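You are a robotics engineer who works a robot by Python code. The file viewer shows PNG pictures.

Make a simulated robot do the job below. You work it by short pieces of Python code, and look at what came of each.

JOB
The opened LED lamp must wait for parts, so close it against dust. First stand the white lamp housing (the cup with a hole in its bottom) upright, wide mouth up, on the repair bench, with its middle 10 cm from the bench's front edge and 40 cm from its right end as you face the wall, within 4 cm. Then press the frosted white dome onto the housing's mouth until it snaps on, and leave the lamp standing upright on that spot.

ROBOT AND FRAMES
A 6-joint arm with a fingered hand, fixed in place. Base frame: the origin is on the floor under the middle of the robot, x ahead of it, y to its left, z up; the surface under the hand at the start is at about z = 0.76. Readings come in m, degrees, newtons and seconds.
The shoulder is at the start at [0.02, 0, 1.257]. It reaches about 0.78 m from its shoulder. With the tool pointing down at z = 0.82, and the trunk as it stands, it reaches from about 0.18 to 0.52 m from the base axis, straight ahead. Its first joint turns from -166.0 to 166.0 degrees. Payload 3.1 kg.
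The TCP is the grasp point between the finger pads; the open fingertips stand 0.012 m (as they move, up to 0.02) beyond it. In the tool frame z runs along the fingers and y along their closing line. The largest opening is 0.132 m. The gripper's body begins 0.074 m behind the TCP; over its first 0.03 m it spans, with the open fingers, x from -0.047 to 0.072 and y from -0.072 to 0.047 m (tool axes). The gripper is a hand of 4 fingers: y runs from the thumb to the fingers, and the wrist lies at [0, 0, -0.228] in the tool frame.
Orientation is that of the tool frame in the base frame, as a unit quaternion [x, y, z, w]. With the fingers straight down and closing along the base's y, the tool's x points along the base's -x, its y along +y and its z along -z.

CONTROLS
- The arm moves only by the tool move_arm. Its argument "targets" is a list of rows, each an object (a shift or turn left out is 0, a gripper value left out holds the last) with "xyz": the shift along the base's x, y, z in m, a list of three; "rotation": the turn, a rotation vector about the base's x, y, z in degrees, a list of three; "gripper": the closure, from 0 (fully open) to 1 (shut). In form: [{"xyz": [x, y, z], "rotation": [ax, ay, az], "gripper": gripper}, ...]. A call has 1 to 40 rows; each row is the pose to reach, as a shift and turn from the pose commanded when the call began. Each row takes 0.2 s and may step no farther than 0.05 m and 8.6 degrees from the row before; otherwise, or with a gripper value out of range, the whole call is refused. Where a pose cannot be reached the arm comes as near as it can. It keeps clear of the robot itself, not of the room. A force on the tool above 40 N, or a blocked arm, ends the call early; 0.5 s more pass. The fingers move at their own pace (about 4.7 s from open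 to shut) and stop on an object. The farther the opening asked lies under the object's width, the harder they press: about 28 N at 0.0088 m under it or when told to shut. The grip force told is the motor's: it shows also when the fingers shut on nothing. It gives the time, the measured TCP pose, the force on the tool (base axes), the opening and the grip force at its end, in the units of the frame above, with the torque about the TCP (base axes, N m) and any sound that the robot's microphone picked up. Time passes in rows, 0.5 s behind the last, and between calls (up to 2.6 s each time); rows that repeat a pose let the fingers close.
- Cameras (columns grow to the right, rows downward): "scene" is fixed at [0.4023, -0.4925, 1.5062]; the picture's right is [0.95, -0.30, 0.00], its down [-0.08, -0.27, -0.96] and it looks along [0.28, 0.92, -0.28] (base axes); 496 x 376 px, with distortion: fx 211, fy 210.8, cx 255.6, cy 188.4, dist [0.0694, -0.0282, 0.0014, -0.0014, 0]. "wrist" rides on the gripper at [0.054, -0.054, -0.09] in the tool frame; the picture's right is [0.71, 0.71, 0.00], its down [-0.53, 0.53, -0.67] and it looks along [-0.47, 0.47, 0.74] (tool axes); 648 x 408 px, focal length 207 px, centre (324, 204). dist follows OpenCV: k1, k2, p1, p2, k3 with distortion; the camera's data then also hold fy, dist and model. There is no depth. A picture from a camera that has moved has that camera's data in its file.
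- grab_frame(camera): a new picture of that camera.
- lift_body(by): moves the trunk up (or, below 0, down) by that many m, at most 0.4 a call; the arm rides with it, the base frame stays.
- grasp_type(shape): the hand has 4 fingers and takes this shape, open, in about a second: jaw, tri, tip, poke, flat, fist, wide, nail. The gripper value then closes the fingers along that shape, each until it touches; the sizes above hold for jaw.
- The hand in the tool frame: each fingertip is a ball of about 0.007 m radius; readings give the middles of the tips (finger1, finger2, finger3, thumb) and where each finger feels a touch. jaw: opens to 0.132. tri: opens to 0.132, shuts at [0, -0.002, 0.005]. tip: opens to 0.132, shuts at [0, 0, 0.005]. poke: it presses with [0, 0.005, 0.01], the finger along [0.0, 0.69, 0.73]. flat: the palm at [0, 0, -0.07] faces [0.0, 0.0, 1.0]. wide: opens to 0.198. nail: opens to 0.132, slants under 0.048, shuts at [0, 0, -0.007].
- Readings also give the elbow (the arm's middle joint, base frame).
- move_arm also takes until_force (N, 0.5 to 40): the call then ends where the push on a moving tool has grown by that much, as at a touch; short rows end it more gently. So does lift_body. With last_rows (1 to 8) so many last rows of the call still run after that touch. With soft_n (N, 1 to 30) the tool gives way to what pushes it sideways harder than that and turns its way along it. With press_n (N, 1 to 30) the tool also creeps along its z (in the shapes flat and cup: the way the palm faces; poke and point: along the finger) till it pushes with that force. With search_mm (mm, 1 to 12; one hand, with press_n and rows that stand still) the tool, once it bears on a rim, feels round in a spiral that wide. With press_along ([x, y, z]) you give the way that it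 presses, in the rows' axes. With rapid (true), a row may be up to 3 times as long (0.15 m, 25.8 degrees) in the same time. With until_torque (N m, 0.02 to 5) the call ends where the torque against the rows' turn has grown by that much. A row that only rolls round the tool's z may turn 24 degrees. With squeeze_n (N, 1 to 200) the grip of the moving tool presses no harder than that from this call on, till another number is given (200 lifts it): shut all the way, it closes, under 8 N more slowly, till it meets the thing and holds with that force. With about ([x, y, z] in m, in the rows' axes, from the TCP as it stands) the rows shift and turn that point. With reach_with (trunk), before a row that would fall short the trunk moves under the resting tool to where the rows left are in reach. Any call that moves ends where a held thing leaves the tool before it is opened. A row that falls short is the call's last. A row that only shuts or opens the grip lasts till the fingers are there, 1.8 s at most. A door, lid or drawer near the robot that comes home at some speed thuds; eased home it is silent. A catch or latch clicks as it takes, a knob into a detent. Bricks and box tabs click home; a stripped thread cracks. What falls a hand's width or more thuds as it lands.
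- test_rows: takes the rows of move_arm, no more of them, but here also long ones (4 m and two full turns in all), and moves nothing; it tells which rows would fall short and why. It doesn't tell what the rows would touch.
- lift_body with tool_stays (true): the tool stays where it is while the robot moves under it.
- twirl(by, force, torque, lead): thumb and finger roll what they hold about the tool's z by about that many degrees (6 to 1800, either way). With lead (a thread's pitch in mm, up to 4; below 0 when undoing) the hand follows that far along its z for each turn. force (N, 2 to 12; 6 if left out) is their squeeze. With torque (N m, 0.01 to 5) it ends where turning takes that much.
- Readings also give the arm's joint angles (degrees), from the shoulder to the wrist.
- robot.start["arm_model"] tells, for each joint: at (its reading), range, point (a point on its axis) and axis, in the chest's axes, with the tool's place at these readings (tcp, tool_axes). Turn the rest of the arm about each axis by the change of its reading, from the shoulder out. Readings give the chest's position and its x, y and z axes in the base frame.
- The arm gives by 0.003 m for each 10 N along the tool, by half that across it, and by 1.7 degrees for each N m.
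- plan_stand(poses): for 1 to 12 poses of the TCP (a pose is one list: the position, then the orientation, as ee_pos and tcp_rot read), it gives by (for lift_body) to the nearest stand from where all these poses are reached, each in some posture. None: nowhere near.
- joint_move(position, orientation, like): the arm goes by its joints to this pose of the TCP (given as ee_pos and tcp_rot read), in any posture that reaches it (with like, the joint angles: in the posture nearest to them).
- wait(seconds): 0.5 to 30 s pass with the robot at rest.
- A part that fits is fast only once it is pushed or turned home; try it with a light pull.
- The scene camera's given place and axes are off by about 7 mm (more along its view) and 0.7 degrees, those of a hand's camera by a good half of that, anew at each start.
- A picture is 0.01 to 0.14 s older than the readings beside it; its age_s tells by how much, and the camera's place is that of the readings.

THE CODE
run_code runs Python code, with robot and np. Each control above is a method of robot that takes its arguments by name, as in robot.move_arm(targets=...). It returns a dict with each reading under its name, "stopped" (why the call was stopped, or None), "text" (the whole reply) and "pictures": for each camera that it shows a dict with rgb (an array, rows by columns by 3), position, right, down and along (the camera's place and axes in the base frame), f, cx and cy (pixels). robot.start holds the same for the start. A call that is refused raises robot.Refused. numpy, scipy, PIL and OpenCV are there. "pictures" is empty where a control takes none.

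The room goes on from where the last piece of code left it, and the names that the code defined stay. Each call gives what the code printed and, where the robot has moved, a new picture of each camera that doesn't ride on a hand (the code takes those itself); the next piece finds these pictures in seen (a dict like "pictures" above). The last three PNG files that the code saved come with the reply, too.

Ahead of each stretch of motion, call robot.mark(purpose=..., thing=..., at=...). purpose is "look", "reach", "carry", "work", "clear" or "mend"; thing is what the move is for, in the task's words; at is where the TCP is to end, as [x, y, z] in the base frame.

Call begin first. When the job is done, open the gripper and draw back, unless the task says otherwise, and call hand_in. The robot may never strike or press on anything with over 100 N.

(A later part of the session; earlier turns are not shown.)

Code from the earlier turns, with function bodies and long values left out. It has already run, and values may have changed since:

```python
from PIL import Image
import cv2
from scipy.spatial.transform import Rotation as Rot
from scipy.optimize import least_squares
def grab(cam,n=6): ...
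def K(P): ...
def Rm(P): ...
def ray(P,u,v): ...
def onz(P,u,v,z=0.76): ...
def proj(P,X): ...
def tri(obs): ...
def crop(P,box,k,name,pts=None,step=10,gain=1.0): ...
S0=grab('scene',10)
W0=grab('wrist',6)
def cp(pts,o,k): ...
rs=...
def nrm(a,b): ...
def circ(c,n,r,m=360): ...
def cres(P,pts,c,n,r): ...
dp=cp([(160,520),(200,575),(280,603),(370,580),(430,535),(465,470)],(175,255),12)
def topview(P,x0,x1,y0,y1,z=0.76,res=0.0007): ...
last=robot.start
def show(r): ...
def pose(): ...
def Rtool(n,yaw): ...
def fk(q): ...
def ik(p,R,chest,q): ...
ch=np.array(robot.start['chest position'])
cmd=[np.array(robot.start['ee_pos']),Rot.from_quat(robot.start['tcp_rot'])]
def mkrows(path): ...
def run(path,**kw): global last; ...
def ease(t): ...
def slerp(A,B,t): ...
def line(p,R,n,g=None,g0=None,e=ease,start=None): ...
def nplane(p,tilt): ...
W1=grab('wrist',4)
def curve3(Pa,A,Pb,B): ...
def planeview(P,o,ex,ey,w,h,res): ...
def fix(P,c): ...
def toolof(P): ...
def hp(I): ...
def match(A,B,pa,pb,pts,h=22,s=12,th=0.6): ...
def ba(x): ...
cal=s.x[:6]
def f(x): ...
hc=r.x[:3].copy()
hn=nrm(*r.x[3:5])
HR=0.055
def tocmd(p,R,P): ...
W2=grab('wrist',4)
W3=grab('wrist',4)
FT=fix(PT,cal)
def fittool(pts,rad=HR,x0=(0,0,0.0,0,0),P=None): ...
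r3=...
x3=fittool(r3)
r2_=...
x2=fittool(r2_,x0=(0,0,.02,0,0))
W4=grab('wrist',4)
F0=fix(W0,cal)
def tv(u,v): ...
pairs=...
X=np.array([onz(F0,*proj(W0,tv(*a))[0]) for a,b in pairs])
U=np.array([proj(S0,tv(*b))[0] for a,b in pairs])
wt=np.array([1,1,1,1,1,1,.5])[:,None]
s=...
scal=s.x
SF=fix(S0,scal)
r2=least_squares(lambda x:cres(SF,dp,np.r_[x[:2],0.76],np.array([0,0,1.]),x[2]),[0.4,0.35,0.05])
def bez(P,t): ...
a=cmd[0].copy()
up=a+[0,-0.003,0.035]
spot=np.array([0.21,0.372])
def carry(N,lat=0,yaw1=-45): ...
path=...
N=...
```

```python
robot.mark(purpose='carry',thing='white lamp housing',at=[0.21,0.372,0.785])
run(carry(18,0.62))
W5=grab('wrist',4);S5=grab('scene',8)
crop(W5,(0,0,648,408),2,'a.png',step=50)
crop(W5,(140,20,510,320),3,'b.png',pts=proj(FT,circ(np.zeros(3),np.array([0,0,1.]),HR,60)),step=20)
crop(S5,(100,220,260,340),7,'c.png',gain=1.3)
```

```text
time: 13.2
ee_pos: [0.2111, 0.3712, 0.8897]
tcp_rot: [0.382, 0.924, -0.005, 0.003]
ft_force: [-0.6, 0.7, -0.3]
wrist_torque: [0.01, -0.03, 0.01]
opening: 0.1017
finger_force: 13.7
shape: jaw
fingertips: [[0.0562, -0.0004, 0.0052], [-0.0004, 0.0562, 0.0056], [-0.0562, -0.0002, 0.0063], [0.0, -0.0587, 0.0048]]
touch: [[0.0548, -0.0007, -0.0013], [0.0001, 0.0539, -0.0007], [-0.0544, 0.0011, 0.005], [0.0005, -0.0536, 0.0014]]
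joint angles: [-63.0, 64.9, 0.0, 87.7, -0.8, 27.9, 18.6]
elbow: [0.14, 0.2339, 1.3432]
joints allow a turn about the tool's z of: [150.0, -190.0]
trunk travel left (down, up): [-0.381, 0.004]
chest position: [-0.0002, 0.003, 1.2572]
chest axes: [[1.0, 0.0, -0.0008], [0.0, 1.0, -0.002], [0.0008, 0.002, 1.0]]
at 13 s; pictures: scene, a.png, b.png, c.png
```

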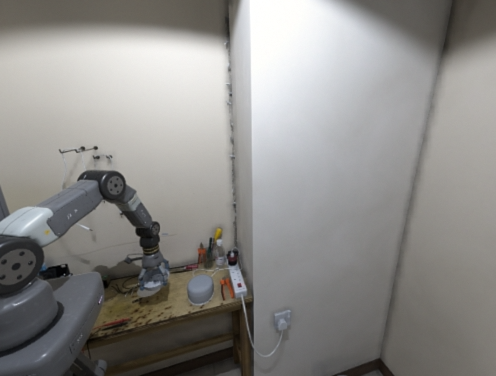

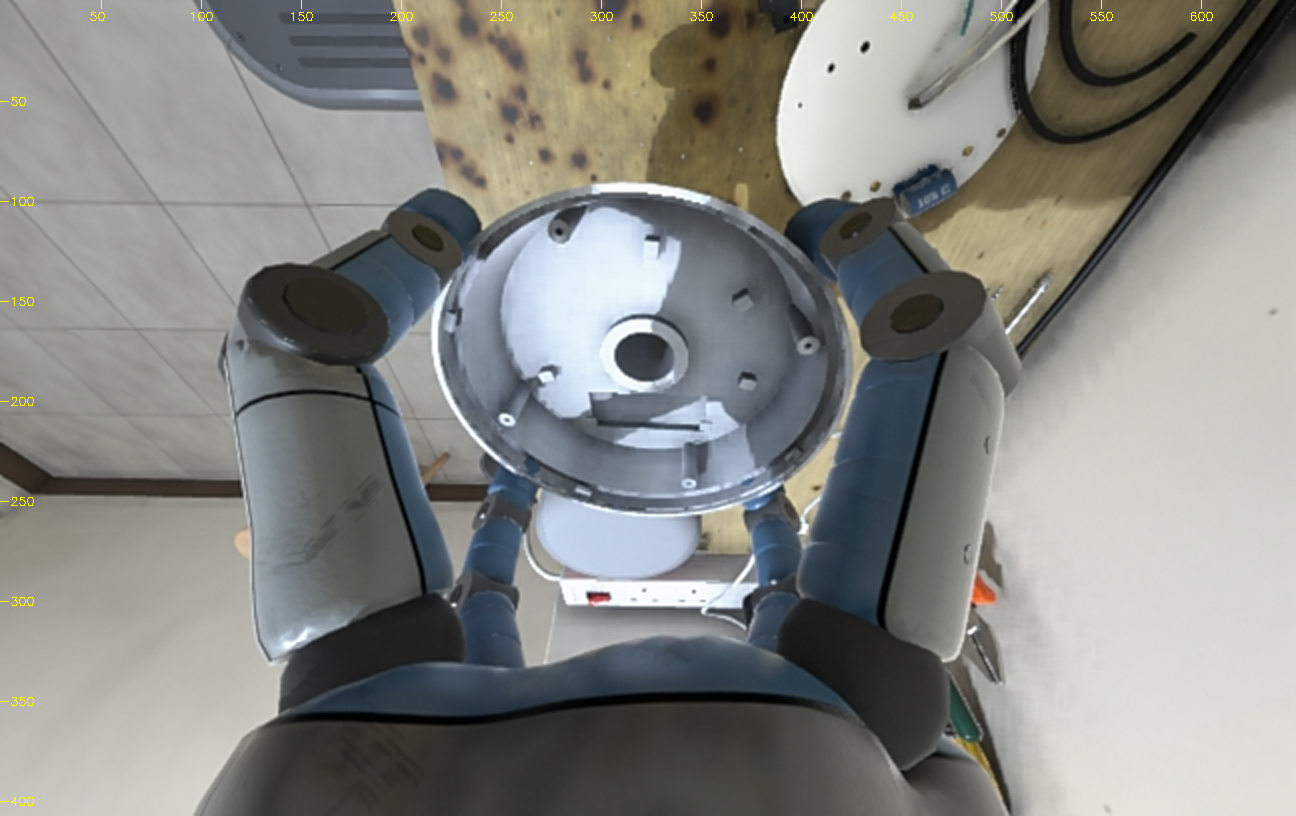

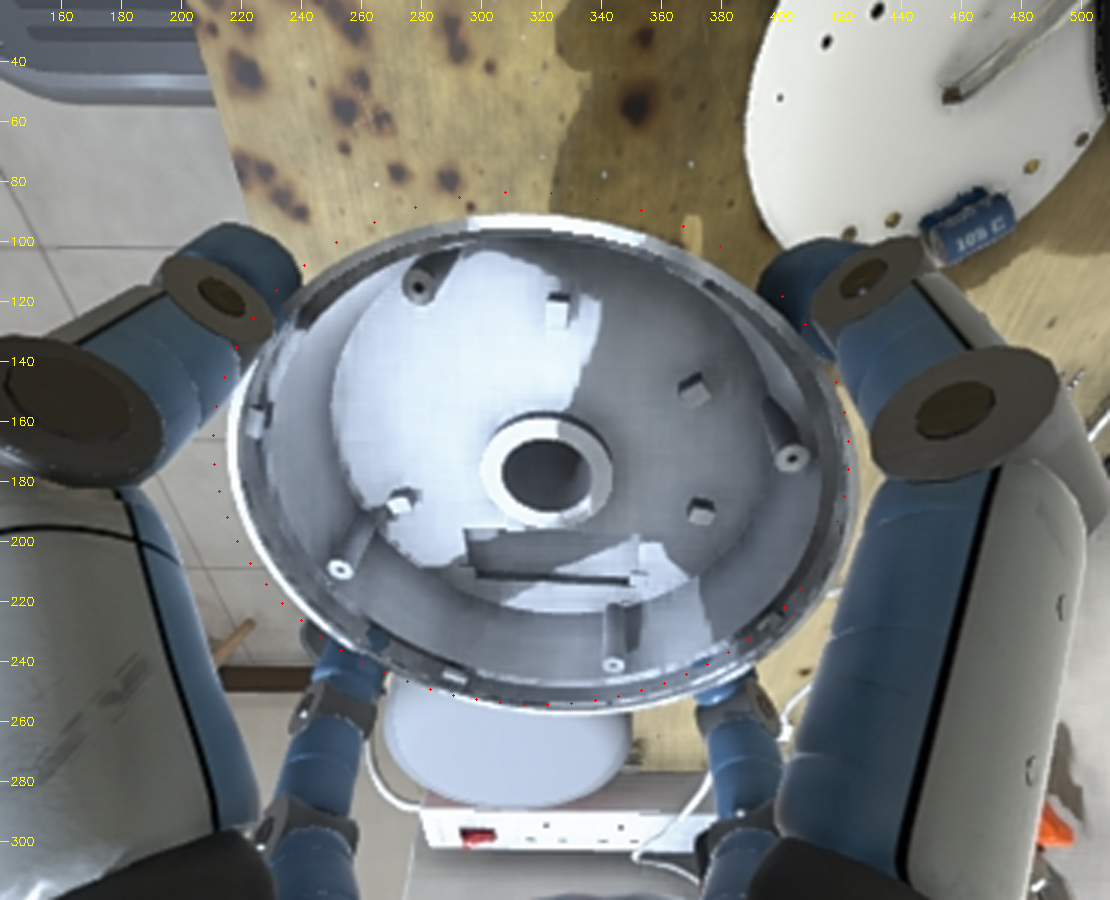

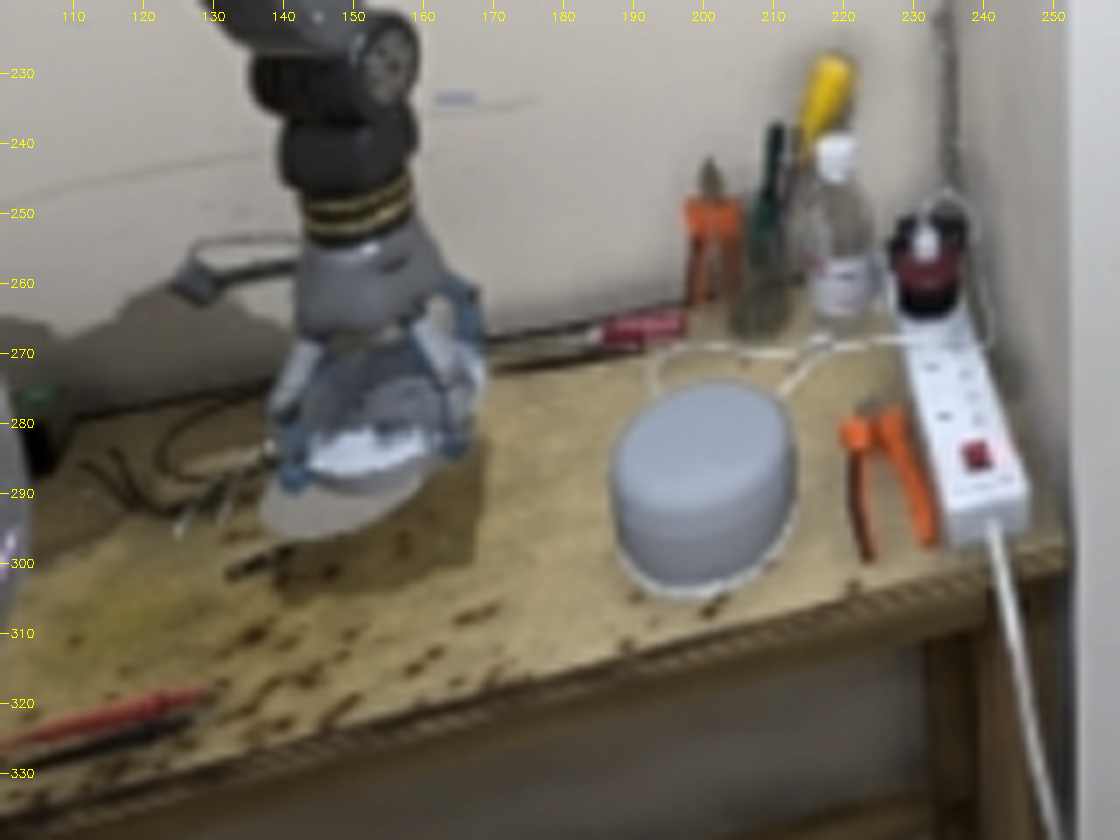

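```python
r5=cp([(530,213),(650,230),(740,271),(820,350),(857,470),(838,563),(770,650),(660,703),(555,713),(430,692),(330,637),(255,550),(227,440),(248,365),(320,283),(420,228)],(140,20),3)
x5=fittool(r5)
def cc(P,box,k,g=1.): 
    x0,y0,x1,y1=box;im=cv2.resize(P['rgb'][y0:y1,x0:x1],None,fx=k,fy=k,interpolation=cv2.INTER_CUBIC);return (255*(im/255.)**g).astype(np.uint8)
Image.fromarray(np.vstack([np.hstack([cc(W0,(304,200,354,250),8,.5),cc(W1,(295,103,345,153),8,.5),cc(W2,(291,131,341,181),8,.5)]),np.hstack([cc(W3,(296,150,346,200),8,.5),cc(W4,(296,150,346,200),8,.5),cc(W5,(296,150,346,200),8,.5)])])).save('a.png')
crop(S5,(130,260,180,305),20,'b.png',gain=1.4,step=5)
F5=fix(W5,cal)
Image.fromarray(topview(F5,0.08,0.7,0.2,0.63,res=0.0005)).save('c.png')
```

```text
centre [-0.0005  0.0024 -0.0011] tilt [1.6777 1.9974] rms 0.59
at 13 s; pictures: a.png, b.png, c.png
```

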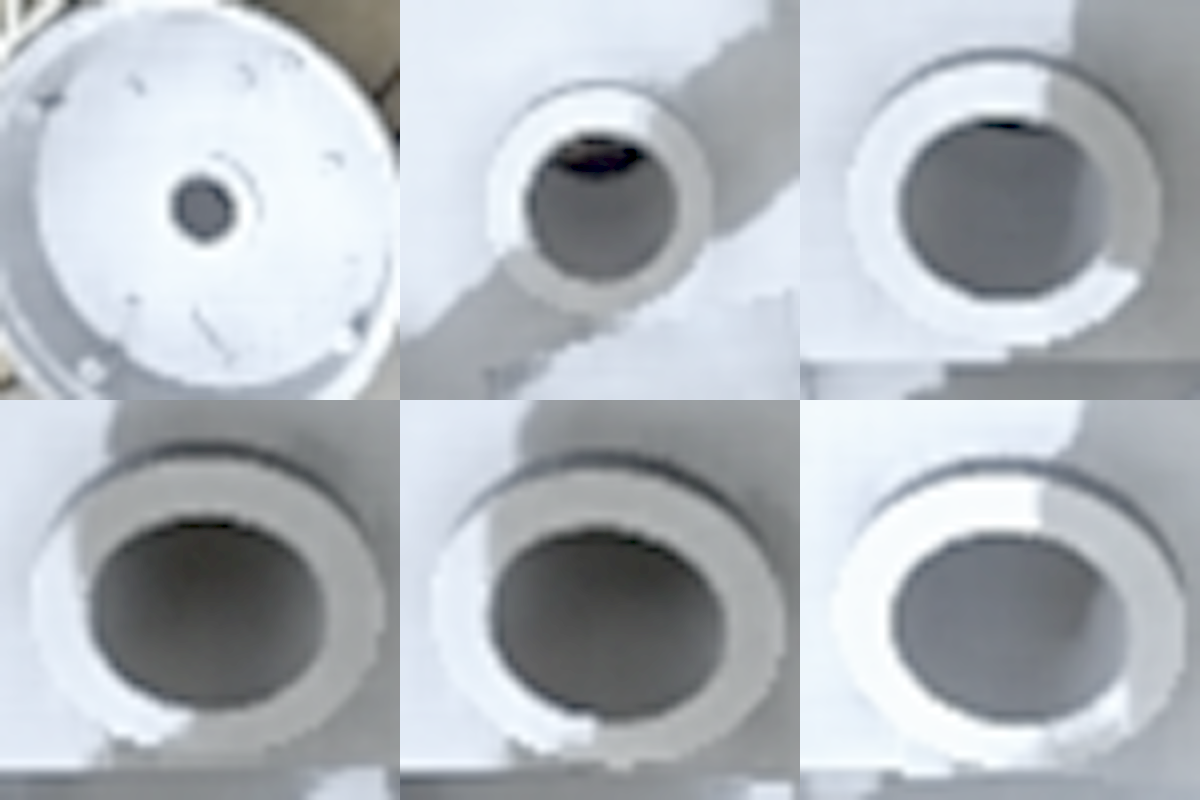

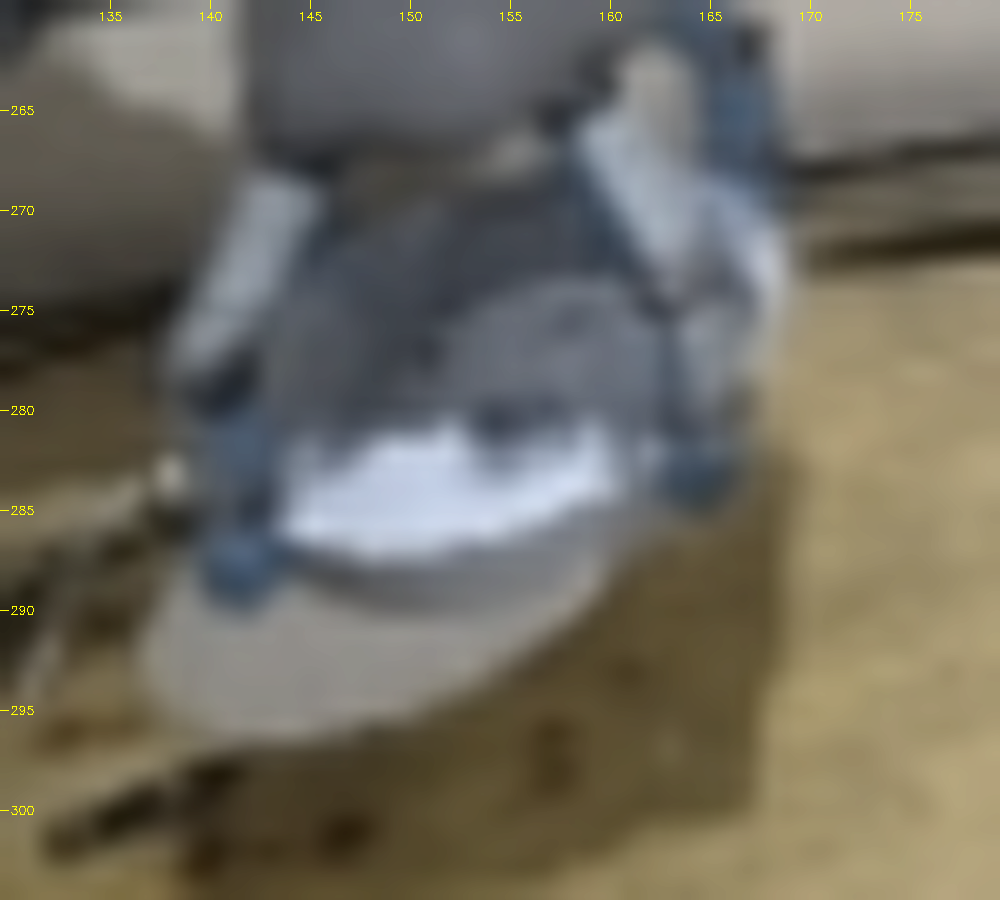

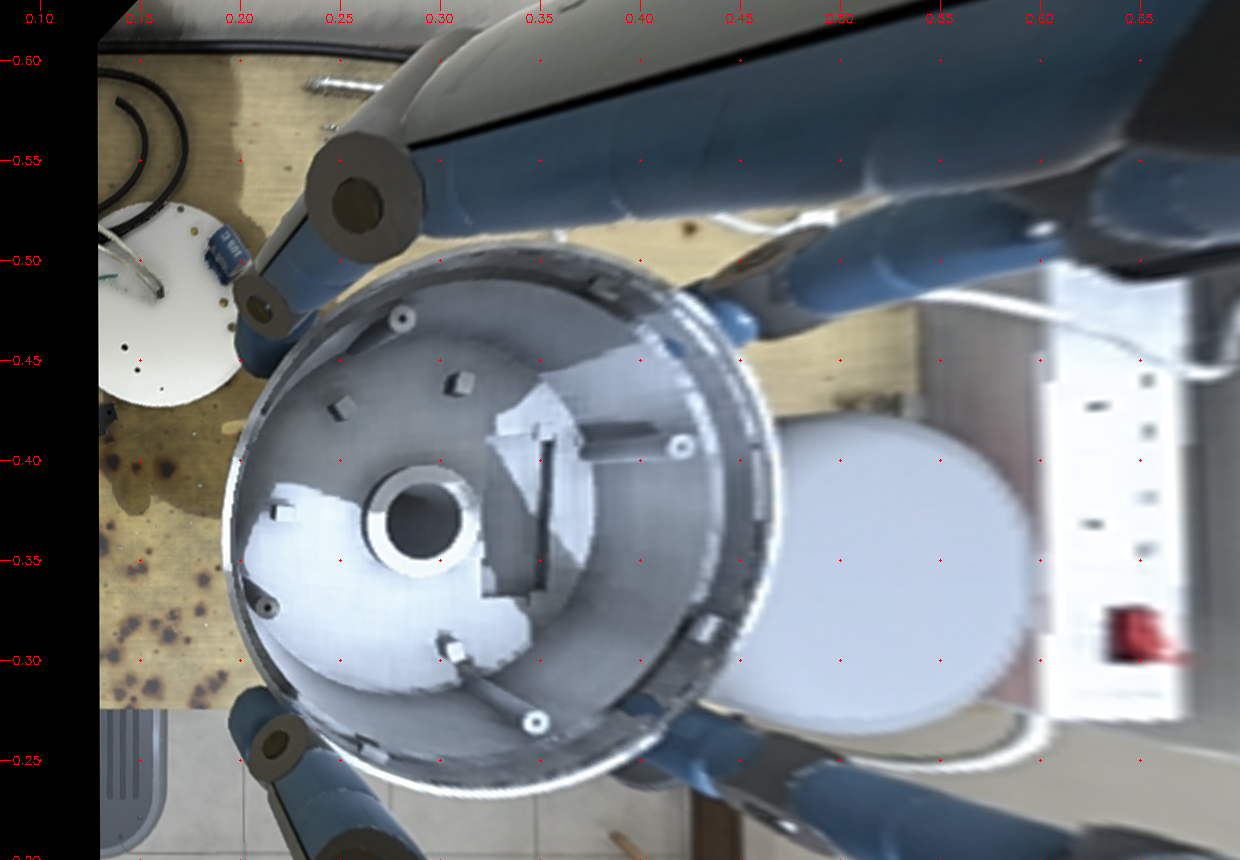

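```python
last=robot.lift_body(by=-0.06);print(last['text']);cmd[0]=cmd[0]+[0,0,-0.06]
W6=grab('wrist',4);S6=grab('scene',10)
crop(W6,(0,0,648,408),2,'a.png',step=50)
crop(S6,(130,270,185,320),20,'b.png',gain=1.4,step=5)
print(toolof(W6)[0],cmd[0],(toolof(W6)[1]*cmd[1].inv()).as_rotvec(degrees=True),(toolof(W5)[1]*cmd[1].inv()).as_rotvec(degrees=True))
```

```text
time: 14.5
ee_pos: [0.2099, 0.3708, 0.83]
tcp_rot: [0.381, 0.925, -0.006, 0.004]
ft_force: [-0.2, -0.2, -0.1]
wrist_torque: [0.03, 0.01, -0.01]
opening: 0.1017
finger_force: 14.5
shape: jaw
fingertips: [[0.0562, -0.0004, 0.0052], [-0.0004, 0.0562, 0.0056], [-0.0562, -0.0002, 0.0063], [0.0, -0.0587, 0.0048]]
touch: [[0.0557, -0.0014, -0.0018], [0.0001, 0.054, -0.0007], [-0.0537, -0.0005, 0.005], [-0.0002, -0.0539, 0.0011]]
joint angles: [-63.0, 64.7, 0.0, 87.9, -0.8, 27.9, 18.5]
elbow: [0.1391, 0.2354, 1.2838]
trunk travel left (down, up): [-0.321, 0.064]
chest position: [0.001, 0.0027, 1.1954]
chest axes: [[1.0, 0.0, -0.0007], [0.0, 1.0, -0.0019], [0.0007, 0.0019, 1.0]]
[0.2126 0.3696 0.8308] [0.21  0.372 0.83 ] [-0.6417 -0.271   0.208 ] [-0.7321 -0.1918  0.0658]
at 15 s; pictures: scene, a.png, b.png
```

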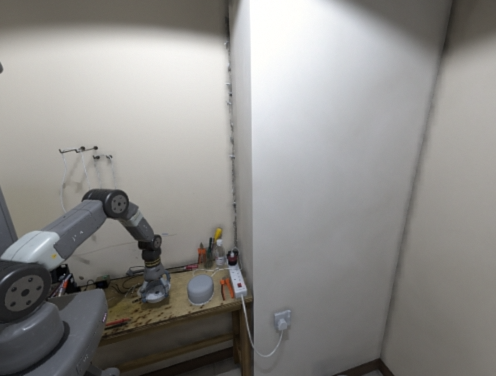

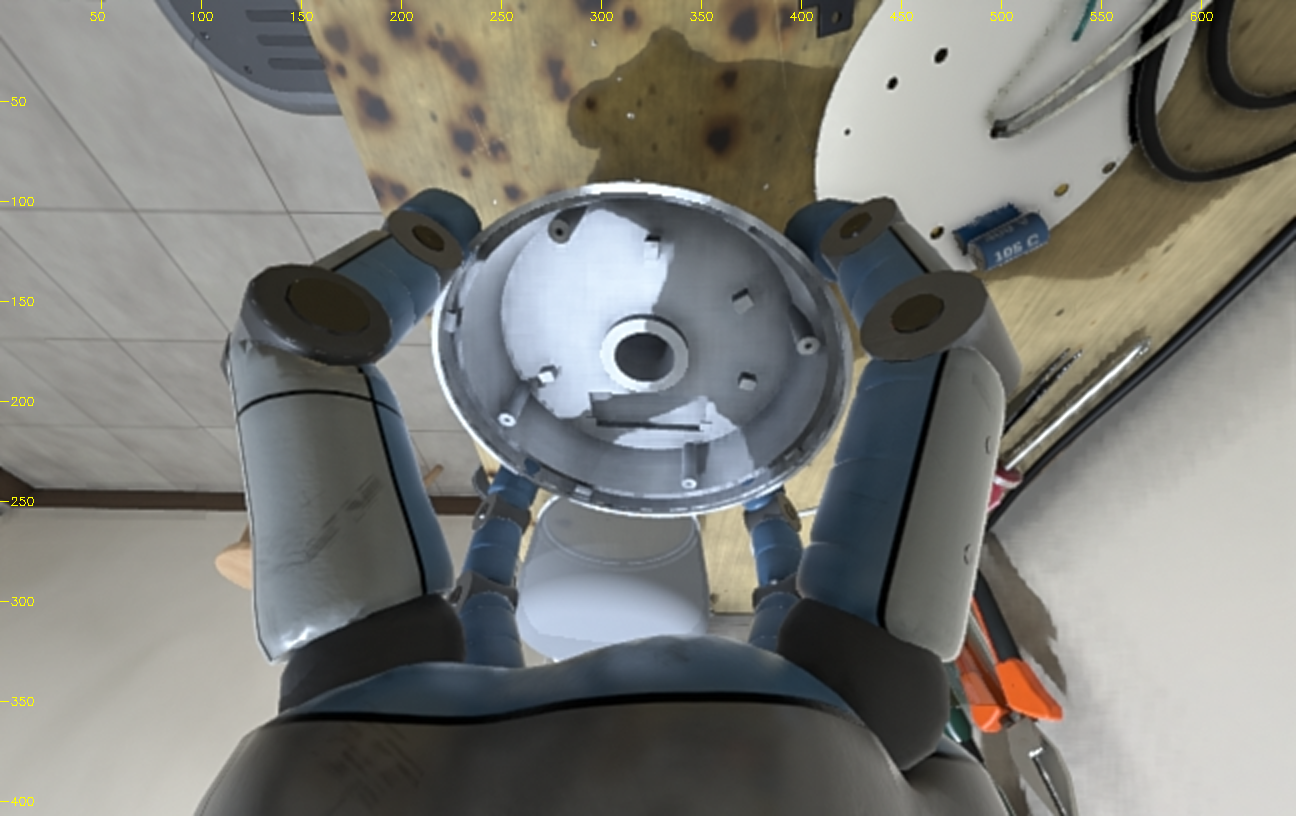

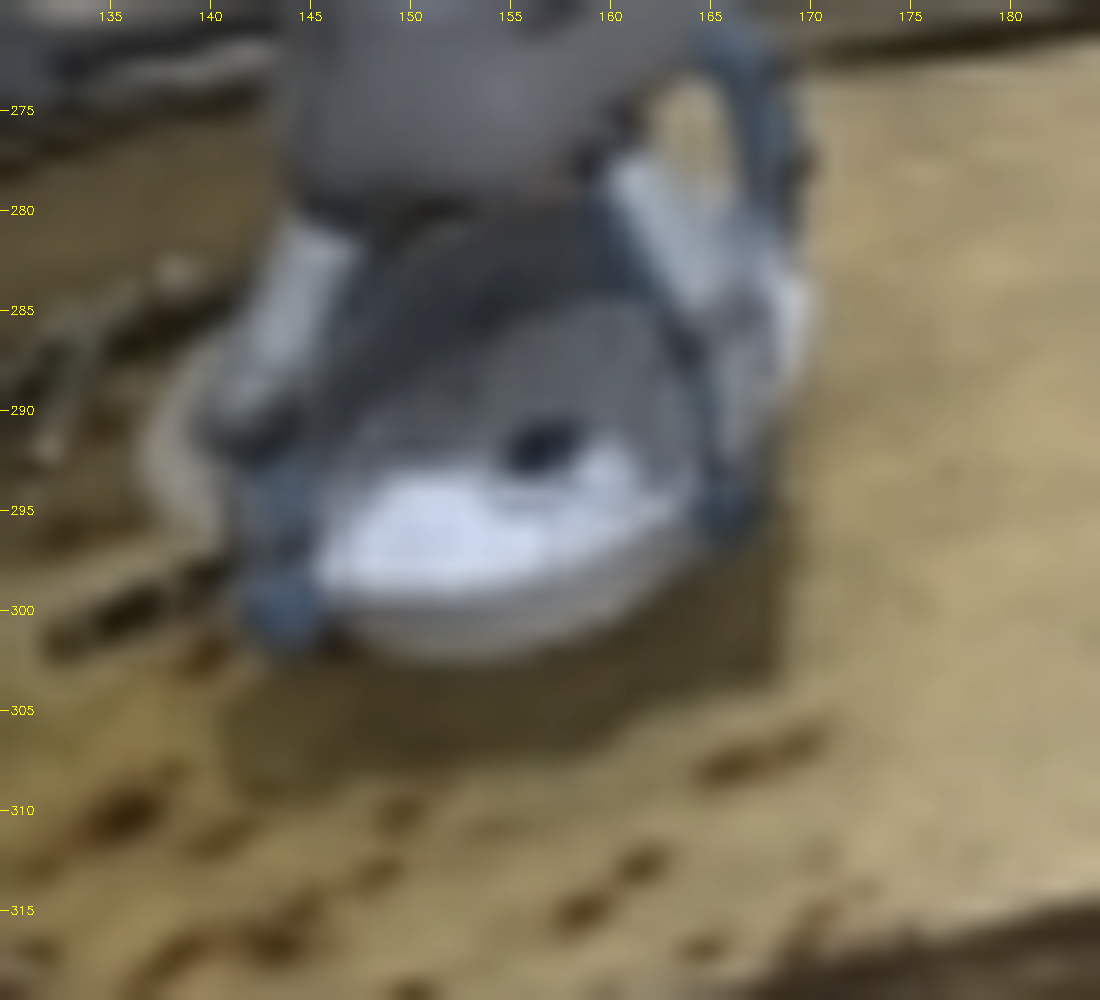

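```python
F6=fix(W6,cal)
for a,b in [((703,110),(720,138)),((710,65),(729,79)),((511,113),(463,140)),((831,68),(892,83)),((865,47),(940,55)),((442,88),(373,107)),((607,85),(591,103)),((546,156),(512,191))]:
    print(tri([(F5,*cp(a,(0,0),2)),(F6,*cp(b,(0,0),2))]))
print(onz(F6,*cp((310,20),(0,0),2)),onz(F6,*cp((378,205),(0,0),2)),onz(F5,*cp((407,20),(0,0),2)),onz(F5,*cp((443,180),(0,0),2)))
h5=cp([(90,222),(120,162),(205,132),(290,160),(328,232),(300,295),(215,323),(125,292)],(296,150),8)
c5=cp([(32,218),(75,125),(205,72),(330,120),(385,235),(100,332)],(296,150),8)
h2=cp([(99,205),(130,146),(203,119),(277,146),(308,212),(280,275),(208,301),(130,272)],(291,131),8)
h3=cp([(91,215),(125,147),(205,115),(290,143),(327,215),(297,283),(212,311),(125,285)],(296,150),8)
def g(x):
    res=[]
    for k,(rr,hh) in enumerate([(r2_,h2),(r3,h3),(r5,h5)]):
        y=x[5*k:5*k+5];n=np.r_[y[3:5],1];n/=np.linalg.norm(n)
        res+=[cres(FT,rr,y[:3],n,HR),cres(FT,hh,y[:3]+x[15]*n,n,x[16])]
    return np.concatenate(res)
s=least_squares(g,np.r_[x2,x3,x5,0.021,0.009],x_scale=0.001);print(s.x[:15].reshape(3,5),s.x[15:],np.std(s.fun))
x5=s.x[10:15]
crop(W6,(240,235,380,340),8,'a.png')
```

```text
(array([0.1604, 0.3926, 0.7811]), [array([-0.5861,  0.5998]), array([ 0.8401, -0.7886])])
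(array([0.1483, 0.3955, 0.7655]), [array([-0.5998,  1.2608]), array([ 0.8754, -1.6859])])
(array([0.163 , 0.3163, 0.772 ]), [array([0.3866, 0.6879]), array([-0.5596, -0.9029])])
(array([0.1494, 0.446 , 0.7567]), [array([-0.4523,  1.2607]), array([ 0.7371, -1.6525])])
(array([0.143 , 0.4583, 0.7548]), [array([-0.4107,  1.2971]), array([ 0.7097, -1.7232])])
(array([0.1565, 0.2852, 0.7583]), [array([0.4884, 1.0687]), array([-0.755 , -1.4036])])
(array([0.1526, 0.357 , 0.7842]), [array([0.3148, 0.3968]), array([-0.4375, -0.5411])])
(array([0.1785, 0.3269, 0.7677]), [array([ 0.0033, -0.0018]), array([ 0.0175, -0.0006])])
[0.1373 0.2775 0.76  ] [0.1855 0.2754 0.76  ] [0.135  0.2792 0.76  ] [0.1902 0.2747 0.76  ]
[[-0.0015 -0.0014  0.0223 -0.0039  0.0131]
 [ 0.0004  0.0017 -0.0005 -0.0016  0.0293]
 [-0.0005  0.0023 -0.0011  0.0292  0.0347]] [0.0213 0.0092] 0.40952553140299225
at 15 s; pictures: a.png
```

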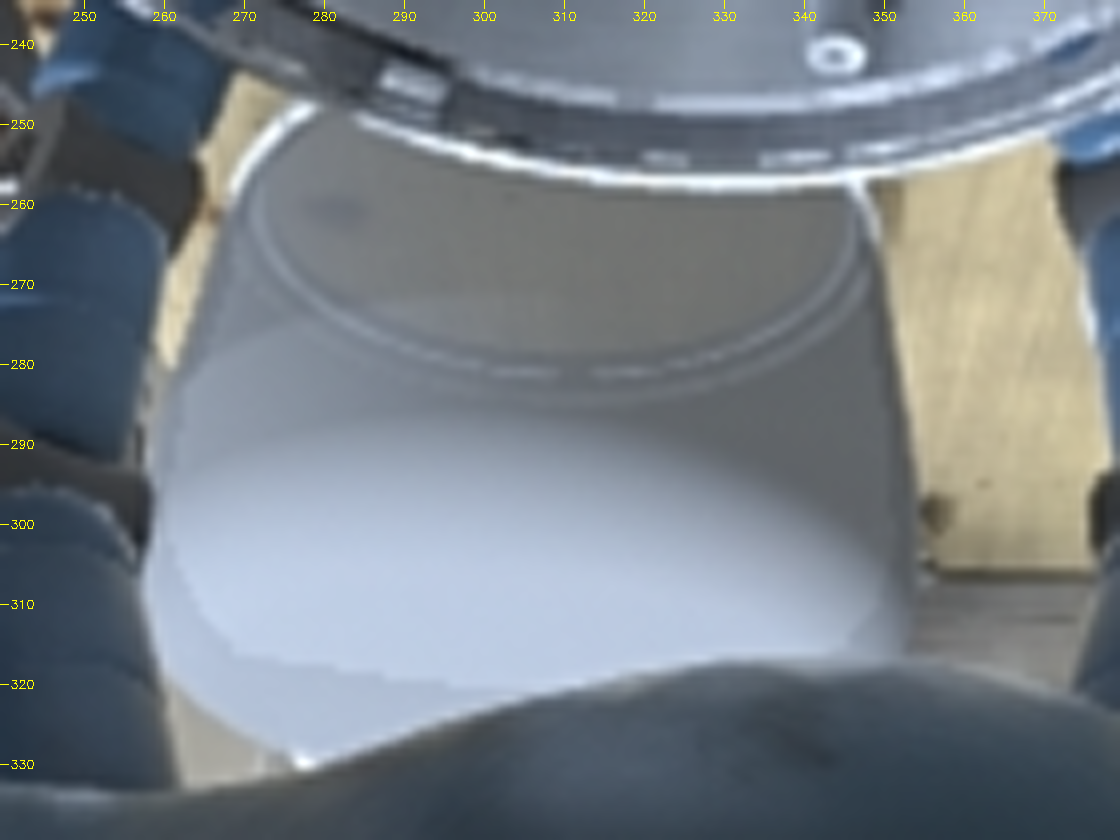

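```python
Ract=Rot.concatenate([toolof(W5)[1],toolof(W6)[1],pose()[1]]).mean()
d=Ract.apply(np.r_[x5[3:5],1]);d/=np.linalg.norm(d)
corr=Rot.from_rotvec(np.cross(d,[0,0,-1]));print(corr.as_rotvec(degrees=True))
cmd[1]=Ract
Rl=corr*cmd[1];off=Rl.apply(x5[:3]);print(off)
xy=np.array([0.210,0.3745])-off[:2]
path=line(np.r_[xy,0.821],Rl,2,e=lambda t:t)+[(np.r_[xy,z],Rl) for z in np.arange(0.818,0.779,-0.003)]
run(path,until_force=2.5)
W7=grab('wrist',4);S7=grab('scene',10)
crop(W7,(0,0,648,408),2,'a.png',step=50,pts=r5)
crop(S7,(130,270,185,320),20,'b.png',gain=1.4,step=5)
```

```text
[-1.8591  0.4241  0.    ]
[0.002  0.0014 0.001 ]
time: 16.6
ee_pos: [0.2083, 0.3734, 0.809]
tcp_rot: [0.382, 0.924, -0.017, 0.005]
ft_force: [0.0, -0.4, -0.6]
wrist_torque: [0.03, 0.0, -0.03]
opening: 0.1016
finger_force: 13.6
shape: jaw
fingertips: [[0.0562, -0.0004, 0.0052], [0.0004, 0.0558, 0.0057], [-0.0562, -0.0002, 0.0063], [0.0, -0.0587, 0.0048]]
touch: [[0.0548, -0.0016, -0.0019], [-0.0003, 0.055, -0.0005], [-0.0547, -0.0008, 0.0047], [-0.0001, -0.0545, 0.002]]
joint angles: [-63.5, 69.4, 0.0, 83.0, -1.2, 29.5, 19.3]
elbow: [0.1401, 0.2406, 1.2634]
joints allow a turn about the tool's z of: [150.0, -190.0]
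trunk travel left (down, up): [-0.322, 0.063]
chest position: [0.001, 0.0028, 1.1959]
chest axes: [[1.0, 0.0, -0.0007], [0.0, 1.0, -0.002], [0.0007, 0.002, 1.0]]
stopped in row 8: the force on the tool changed by as much as was asked; the commanded pose now lies on the row's line, as far along as the tool got
at 17 s; pictures: scene, a.png, b.png
```

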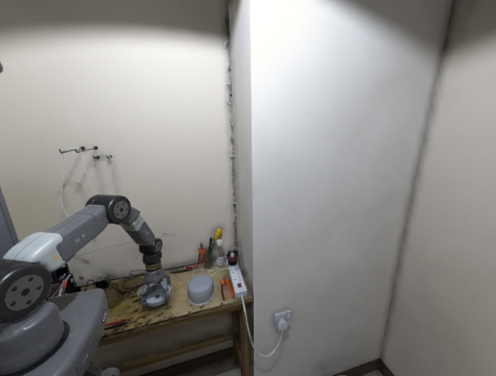

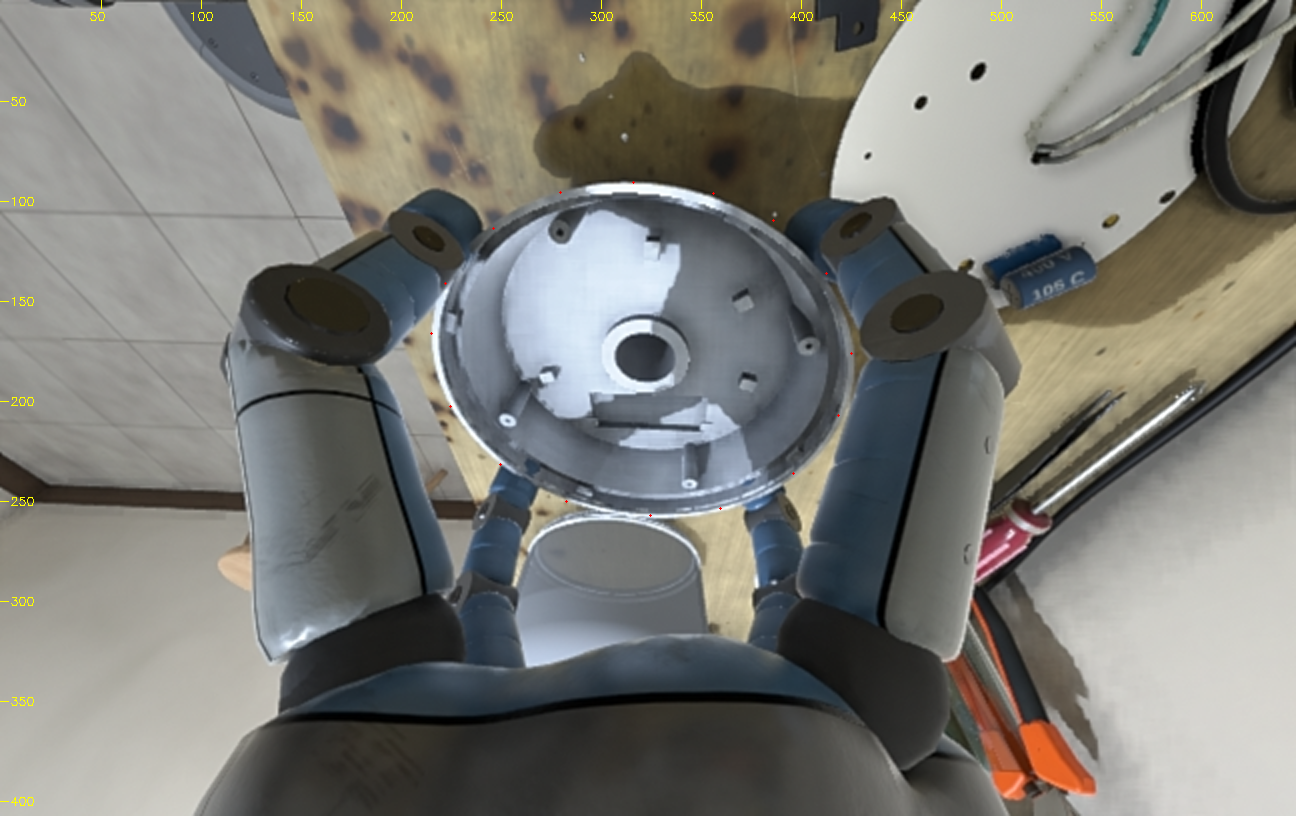

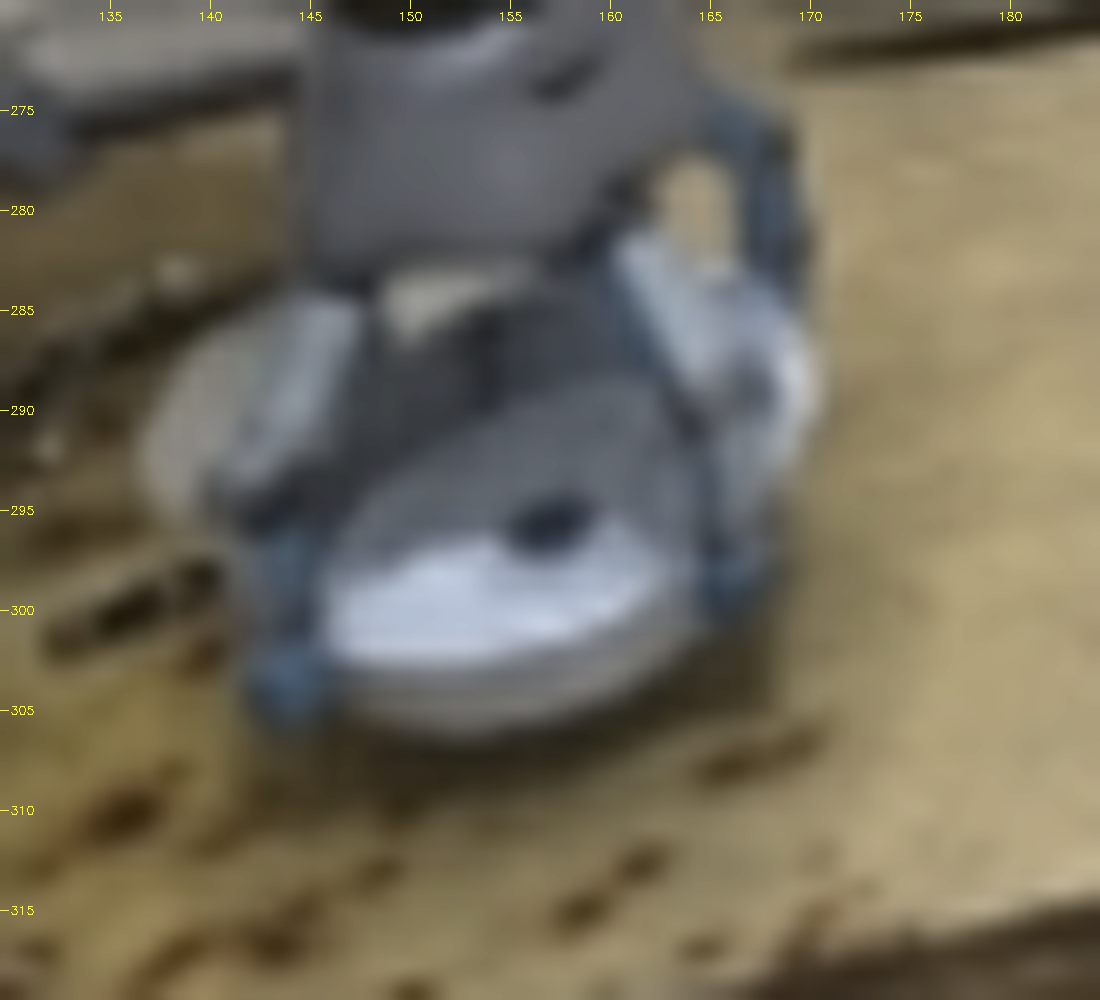

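```python
robot.mark(purpose='clear',thing='white lamp housing',at=[0.208,0.373,0.86])
run([(cmd[0],cmd[1],0.0)])
W8=grab('wrist',4);S8=grab('scene',10)
crop(W8,(140,20,510,340),3,'a.png',step=20,pts=r5)
crop(W8,(240,240,380,340),8,'b.png')
```

```text
time: 17.9
ee_pos: [0.2066, 0.3726, 0.8095]
tcp_rot: [0.382, 0.924, -0.017, 0.005]
ft_force: [-0.4, 1.3, -0.1]
mean force: [-0.19, 0.03, -0.1]
wrist_torque: [-0.02, 0.0, -0.03]
opening: 0.1316
finger_force: 0.0
shape: jaw
fingertips: [[0.0725, 0.0004, 0.0064], [0.0002, 0.0724, 0.0056], [-0.0731, 0.0003, 0.0047], [-0.0001, -0.0739, 0.005]]
joint angles: [-63.6, 69.3, 0.0, 83.3, -1.2, 29.2, 19.4]
elbow: [0.141, 0.2396, 1.2642]
joints allow a turn about the tool's z of: [150.0, -190.0]
trunk travel left (down, up): [-0.322, 0.063]
chest position: [0.001, 0.0028, 1.1959]
chest axes: [[1.0, 0.0, -0.0007], [0.0, 1.0, -0.002], [0.0007, 0.002, 1.0]]
at 18 s; pictures: scene, a.png, b.png
```

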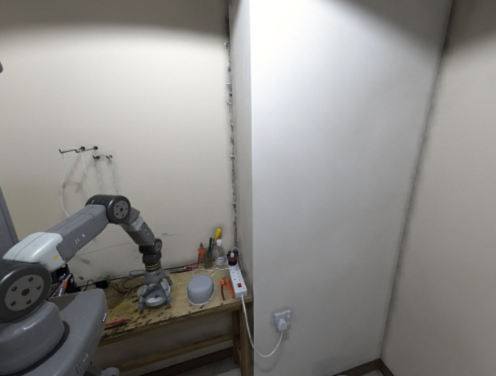

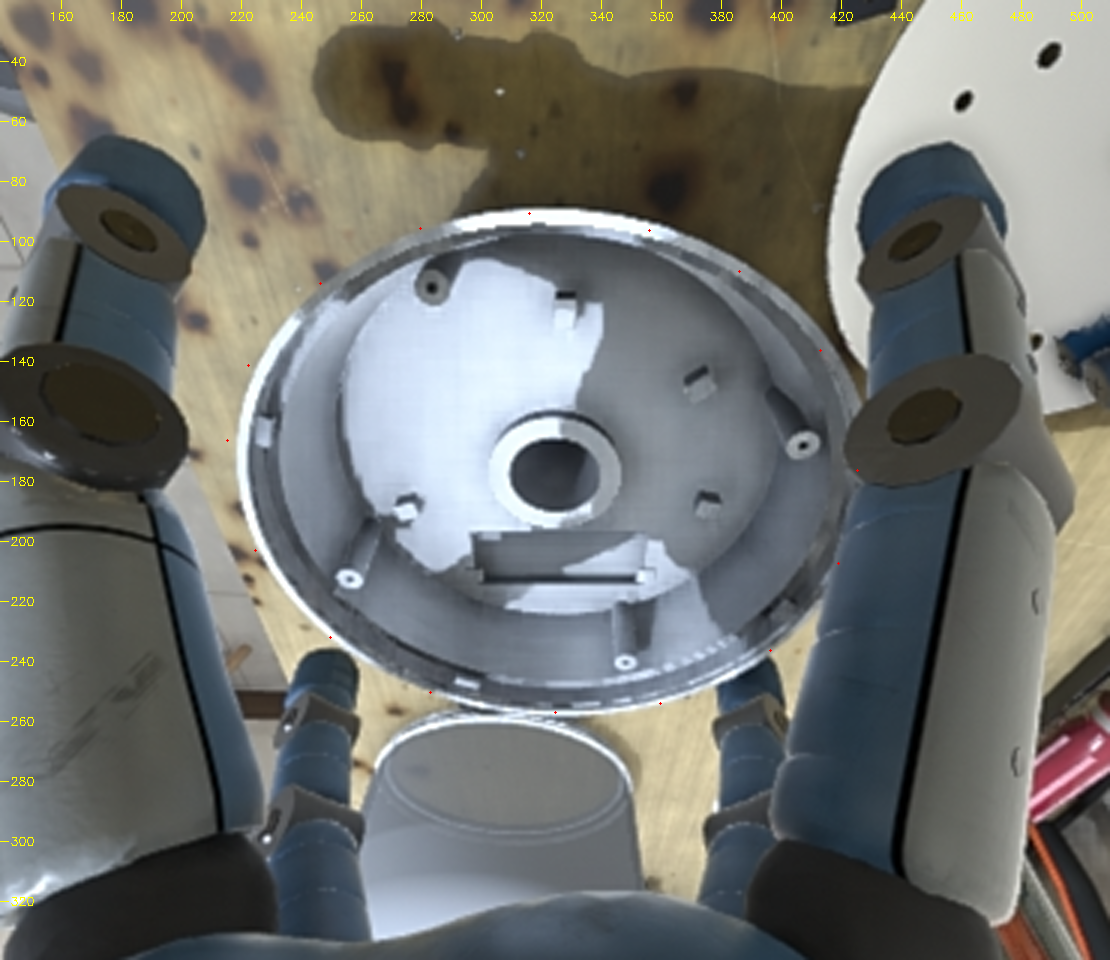

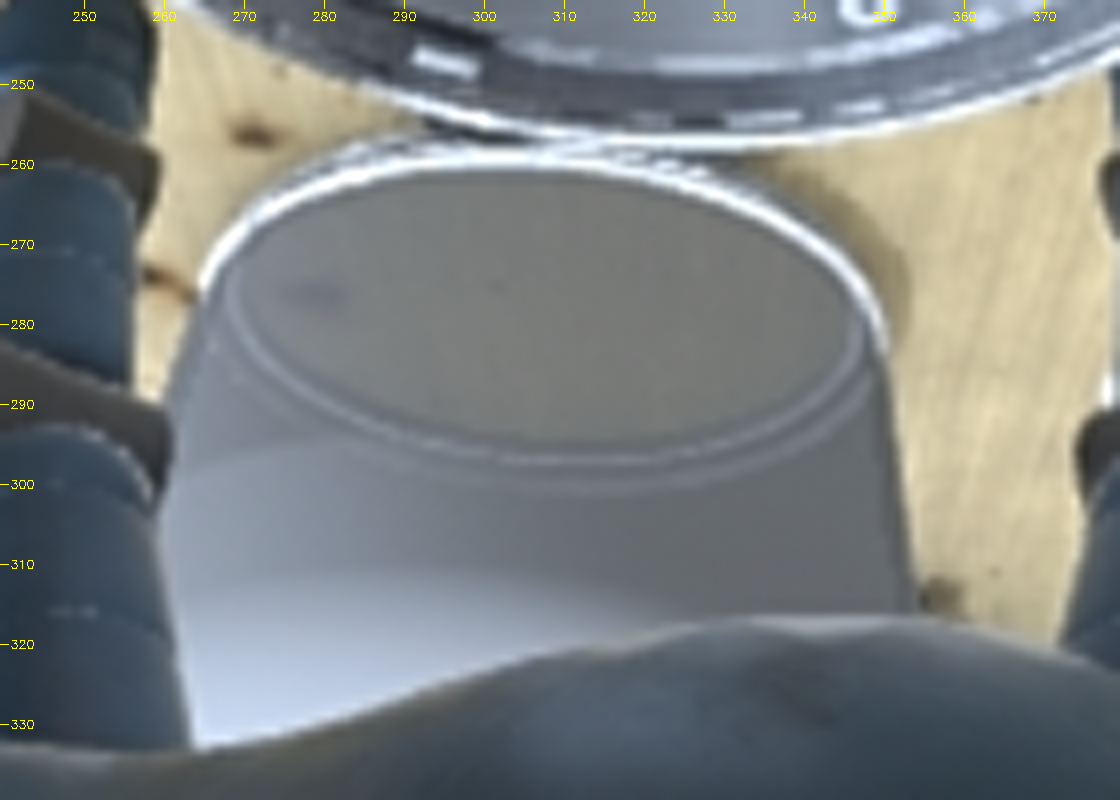

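```python
F8=fix(W8,cal)
r8=cp([(545,208),(660,222),(760,270),(835,355),(770,655),(660,703),(555,716),(440,698),(340,645),(265,565),(236,460),(262,362),(335,277),(440,223)],(140,20),3)
x8=fittool(r8)
tp,tR=toolof(W8);print(tp,tp+tR.apply(x8[:3]),tR.apply(np.r_[x8[3:5],1]), pose()[1].apply(np.r_[x8[3:5],1]))
Hc=tp+tR.apply(x8[:3]); Hcmd=cmd[0]+cmd[1].apply(x8[:3]);print(Hcmd)
d8=cp([(198,290),(215,245),(260,200),(340,168),(440,150),(540,150),(640,162),(730,188),(810,232),(865,290),(888,345)],(240,240),8)
s=least_squares(lambda x:cres(F8,d8,np.r_[x[:3]],np.array([0,0,1.]),HR),[0.39,0.355,0.765],x_scale=.001);print(s.x,np.std(s.fun));Dc=s.x.copy()
def dome_pts(c,H,rf,r0=0.055,r1=0.055):
    prof=[(r0,0),(r1,H-rf)]+[(r1-rf+rf*np.cos(t),H-rf+rf*np.sin(t)) for t in np.linspace(0,np.pi/2,10)]
    return np.vstack([circ(c+[0,0,h],np.array([0,0,1.]),rr,120) for rr,h in prof])
def sil(P,X,pts):
    h=cv2.convexHull(proj(P,X).astype(np.float32));return np.array([cv2.pointPolygonTest(h,(float(u),float(v)),True) for u,v in pts])
s5=cp([(385,720),(400,762),(440,793),(505,807),(570,797),(615,765),(632,725)],(140,20),3)
s6=cp([(143,560),(150,640),(190,695),(290,760),(180,370),(915,480),(920,570),(912,635),(895,320)],(240,235),8)
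ss=cp([(146,400),(160,335),(220,268),(320,232),(400,240),(450,290),(466,370),(148,470)],(175,255),12)
s=least_squares(lambda x:np.r_[sil(F5,dome_pts(Dc+[x[3],x[4],0],x[0],x[1],r1=x[2]),s5),sil(F6,dome_pts(Dc+[x[3],x[4],0],x[0],x[1],r1=x[2]),s6),sil(SF,dome_pts(Dc+[x[5],x[6],0],x[0],x[1],r1=x[2]),np.r_[ss,dp[:1],dp[-1:]]),x[3:]/0.002],[0.055,0.015,0.055,0.0001,0.0001,0.0001,0.0001],x_scale=.001,diff_step=[.01,.03,.005,1,1,1,1]);print(s.x,s.fun)
```

```text
centre [ 0.0012  0.0035 -0.0014] tilt [0.2622 1.6744] rms 0.52
[0.2084 0.3727 0.8107] [0.21  0.376 0.812] [ 0.0128 -0.0116 -1.0003] [ 0.0136 -0.0113 -1.0003]
[0.2099 0.3767 0.8103]
[0.3889 0.3542 0.7678] 0.2605858359300652
[ 0.0719  0.0212  0.0561 -0.0007 -0.0008 -0.0004 -0.0002] [-0.0894 -0.0107 -0.0351  0.2282  0.6708  0.8827  0.063   0.7318 -0.6477 -0.2892 -0.2686  0.1997 -0.2039  0.0961 -0.5584 -0.0429 -0.2045 -0.0552  0.0097
  0.0457 -0.2251 -0.0763 -0.4622 -0.8007 -0.3643 -0.4612 -0.3618 -0.3825 -0.2074 -0.0955]
at 18 s; pictures: none, as the robot has not moved
```

```python
def ony(u,v,y):
    r_=ray(FT,u,v);return FT['position']+r_*(y-FT['position'][1])/r_[1]
for nm,pp in dict(open=[(452,157.5),(445.5,99.7)],g12=[(462.5,154.5),(444,101)],grip=[(458,155.7),(427.5,112)]).items(): print(nm,ony(*pp[0],-0.0095),ony(*pp[1],-0.008))
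Rv=Rot.from_rotvec([0.005,0.006,0])*Rtool([0,0,1],-45)
print(Rv.apply([0,0,1]),cmd[1].apply(np.r_[x8[3:5],1]))
Rv=Rtool([-0.006,0.005,1],-45);print(Rv.apply([0,0,1]))
dcmd=Dc+(cmd[0]-tp);print(dcmd)
a=cmd[0].copy();e=np.r_[dcmd[:2],0.852]
path=[];N=14
for i in range(1,N+1):
    t=ease(i/N);path.append((bez([a,a+[0,0,0.06],a+[0.01,0,0.085],e+[-0.03,0.003,0.035],e+[0,0,0.025],e],t),slerp(cmd[1],Rv,t),0))
for p in path: print(p[0])
print(robot.test_rows(targets=mkrows(path+[(np.r_[dcmd[:2],0.80],Rv,0)]))['text'])
```

```text
open [ 0.0586 -0.0095 -0.0419] [ 0.0681 -0.008  -0.0153]
g12 [ 0.0606 -0.0095 -0.043 ] [ 0.0676 -0.008  -0.0153]
grip [ 0.0598 -0.0095 -0.0425] [ 0.0623 -0.008  -0.0144]
[-0.006  0.005 -1.   ] [ 0.0136 -0.0113 -1.0003]
[ 0.006 -0.005 -1.   ]
[0.3888 0.3549 0.7661]
[0.2083 0.3734 0.8133]
[0.2088 0.3734 0.8246]
[0.2113 0.3732 0.8396]
[0.219  0.3725 0.8551]
[0.235  0.371  0.8683]
[0.2604 0.3684 0.8772]
[0.2923 0.3651 0.8813]
[0.3254 0.3616 0.881 ]
[0.3536 0.3586 0.8773]
[0.3731 0.3566 0.8715]
[0.3836 0.3554 0.8648]
[0.3878 0.355  0.8585]
[0.3888 0.3549 0.8538]
[0.3888 0.3549 0.852 ]
every row is in reach
fingertips at the last pose, as now bent (base frame): [[0.337, 0.405, 0.793], [0.439, 0.405, 0.795], [0.44, 0.302, 0.796], [0.337, 0.302, 0.795]]
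at 18 s; pictures: scene
```

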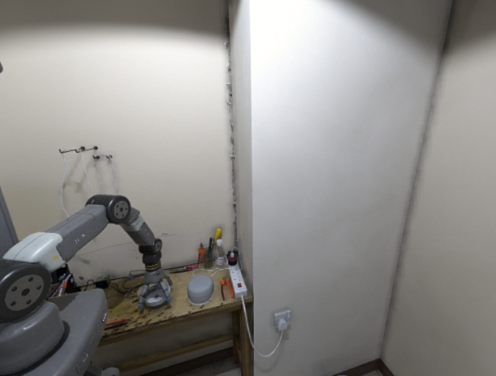

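```python
robot.mark(purpose='reach',thing='frosted white dome',at=[0.389,0.355,0.803])
run(path)
W9=grab('wrist',4);S9=grab('scene',10);F9=fix(W9,cal)
print(toolof(W9)[0],cmd[0])
h=cv2.convexHull(proj(F9,dome_pts(Dc,0.0719,0.0212,r1=0.056)).astype(np.float32))[:,0]
crop(W9,(140,0,510,300),3,'a.png',step=20,pts=np.r_[h[::3],proj(F9,circ(Dc,np.array([0,0,1.]),HR,40))])
crop(S9,(120,230,260,330),8,'b.png',gain=1.3)
```

```text
time: 20.9
ee_pos: [0.3892, 0.354, 0.8526]
tcp_rot: [0.38, 0.925, -0.006, 0.004]
ft_force: [-0.4, -0.3, -0.8]
wrist_torque: [-0.03, 0.0, 0.0]
opening: 0.1317
finger_force: 0.1
shape: jaw
fingertips: [[0.0725, 0.0004, 0.0064], [0.0002, 0.0724, 0.0056], [-0.0731, 0.0003, 0.0047], [-0.0001, -0.0739, 0.005]]
joint angles: [-44.1, 78.4, 0.0, 49.1, -0.8, 52.8, -0.7]
elbow: [0.2167, 0.1926, 1.2196]
joints allow a turn about the tool's z of: [170.0, -170.0]
trunk travel left (down, up): [-0.322, 0.063]
chest position: [0.0018, 0.0023, 1.1978]
chest axes: [[1.0, 0.0, -0.0012], [0.0, 1.0, -0.0018], [0.0012, 0.0018, 1.0]]
[0.3884 0.3538 0.8538] [0.3888 0.3549 0.852 ]
at 21 s; pictures: scene, a.png, b.png
```

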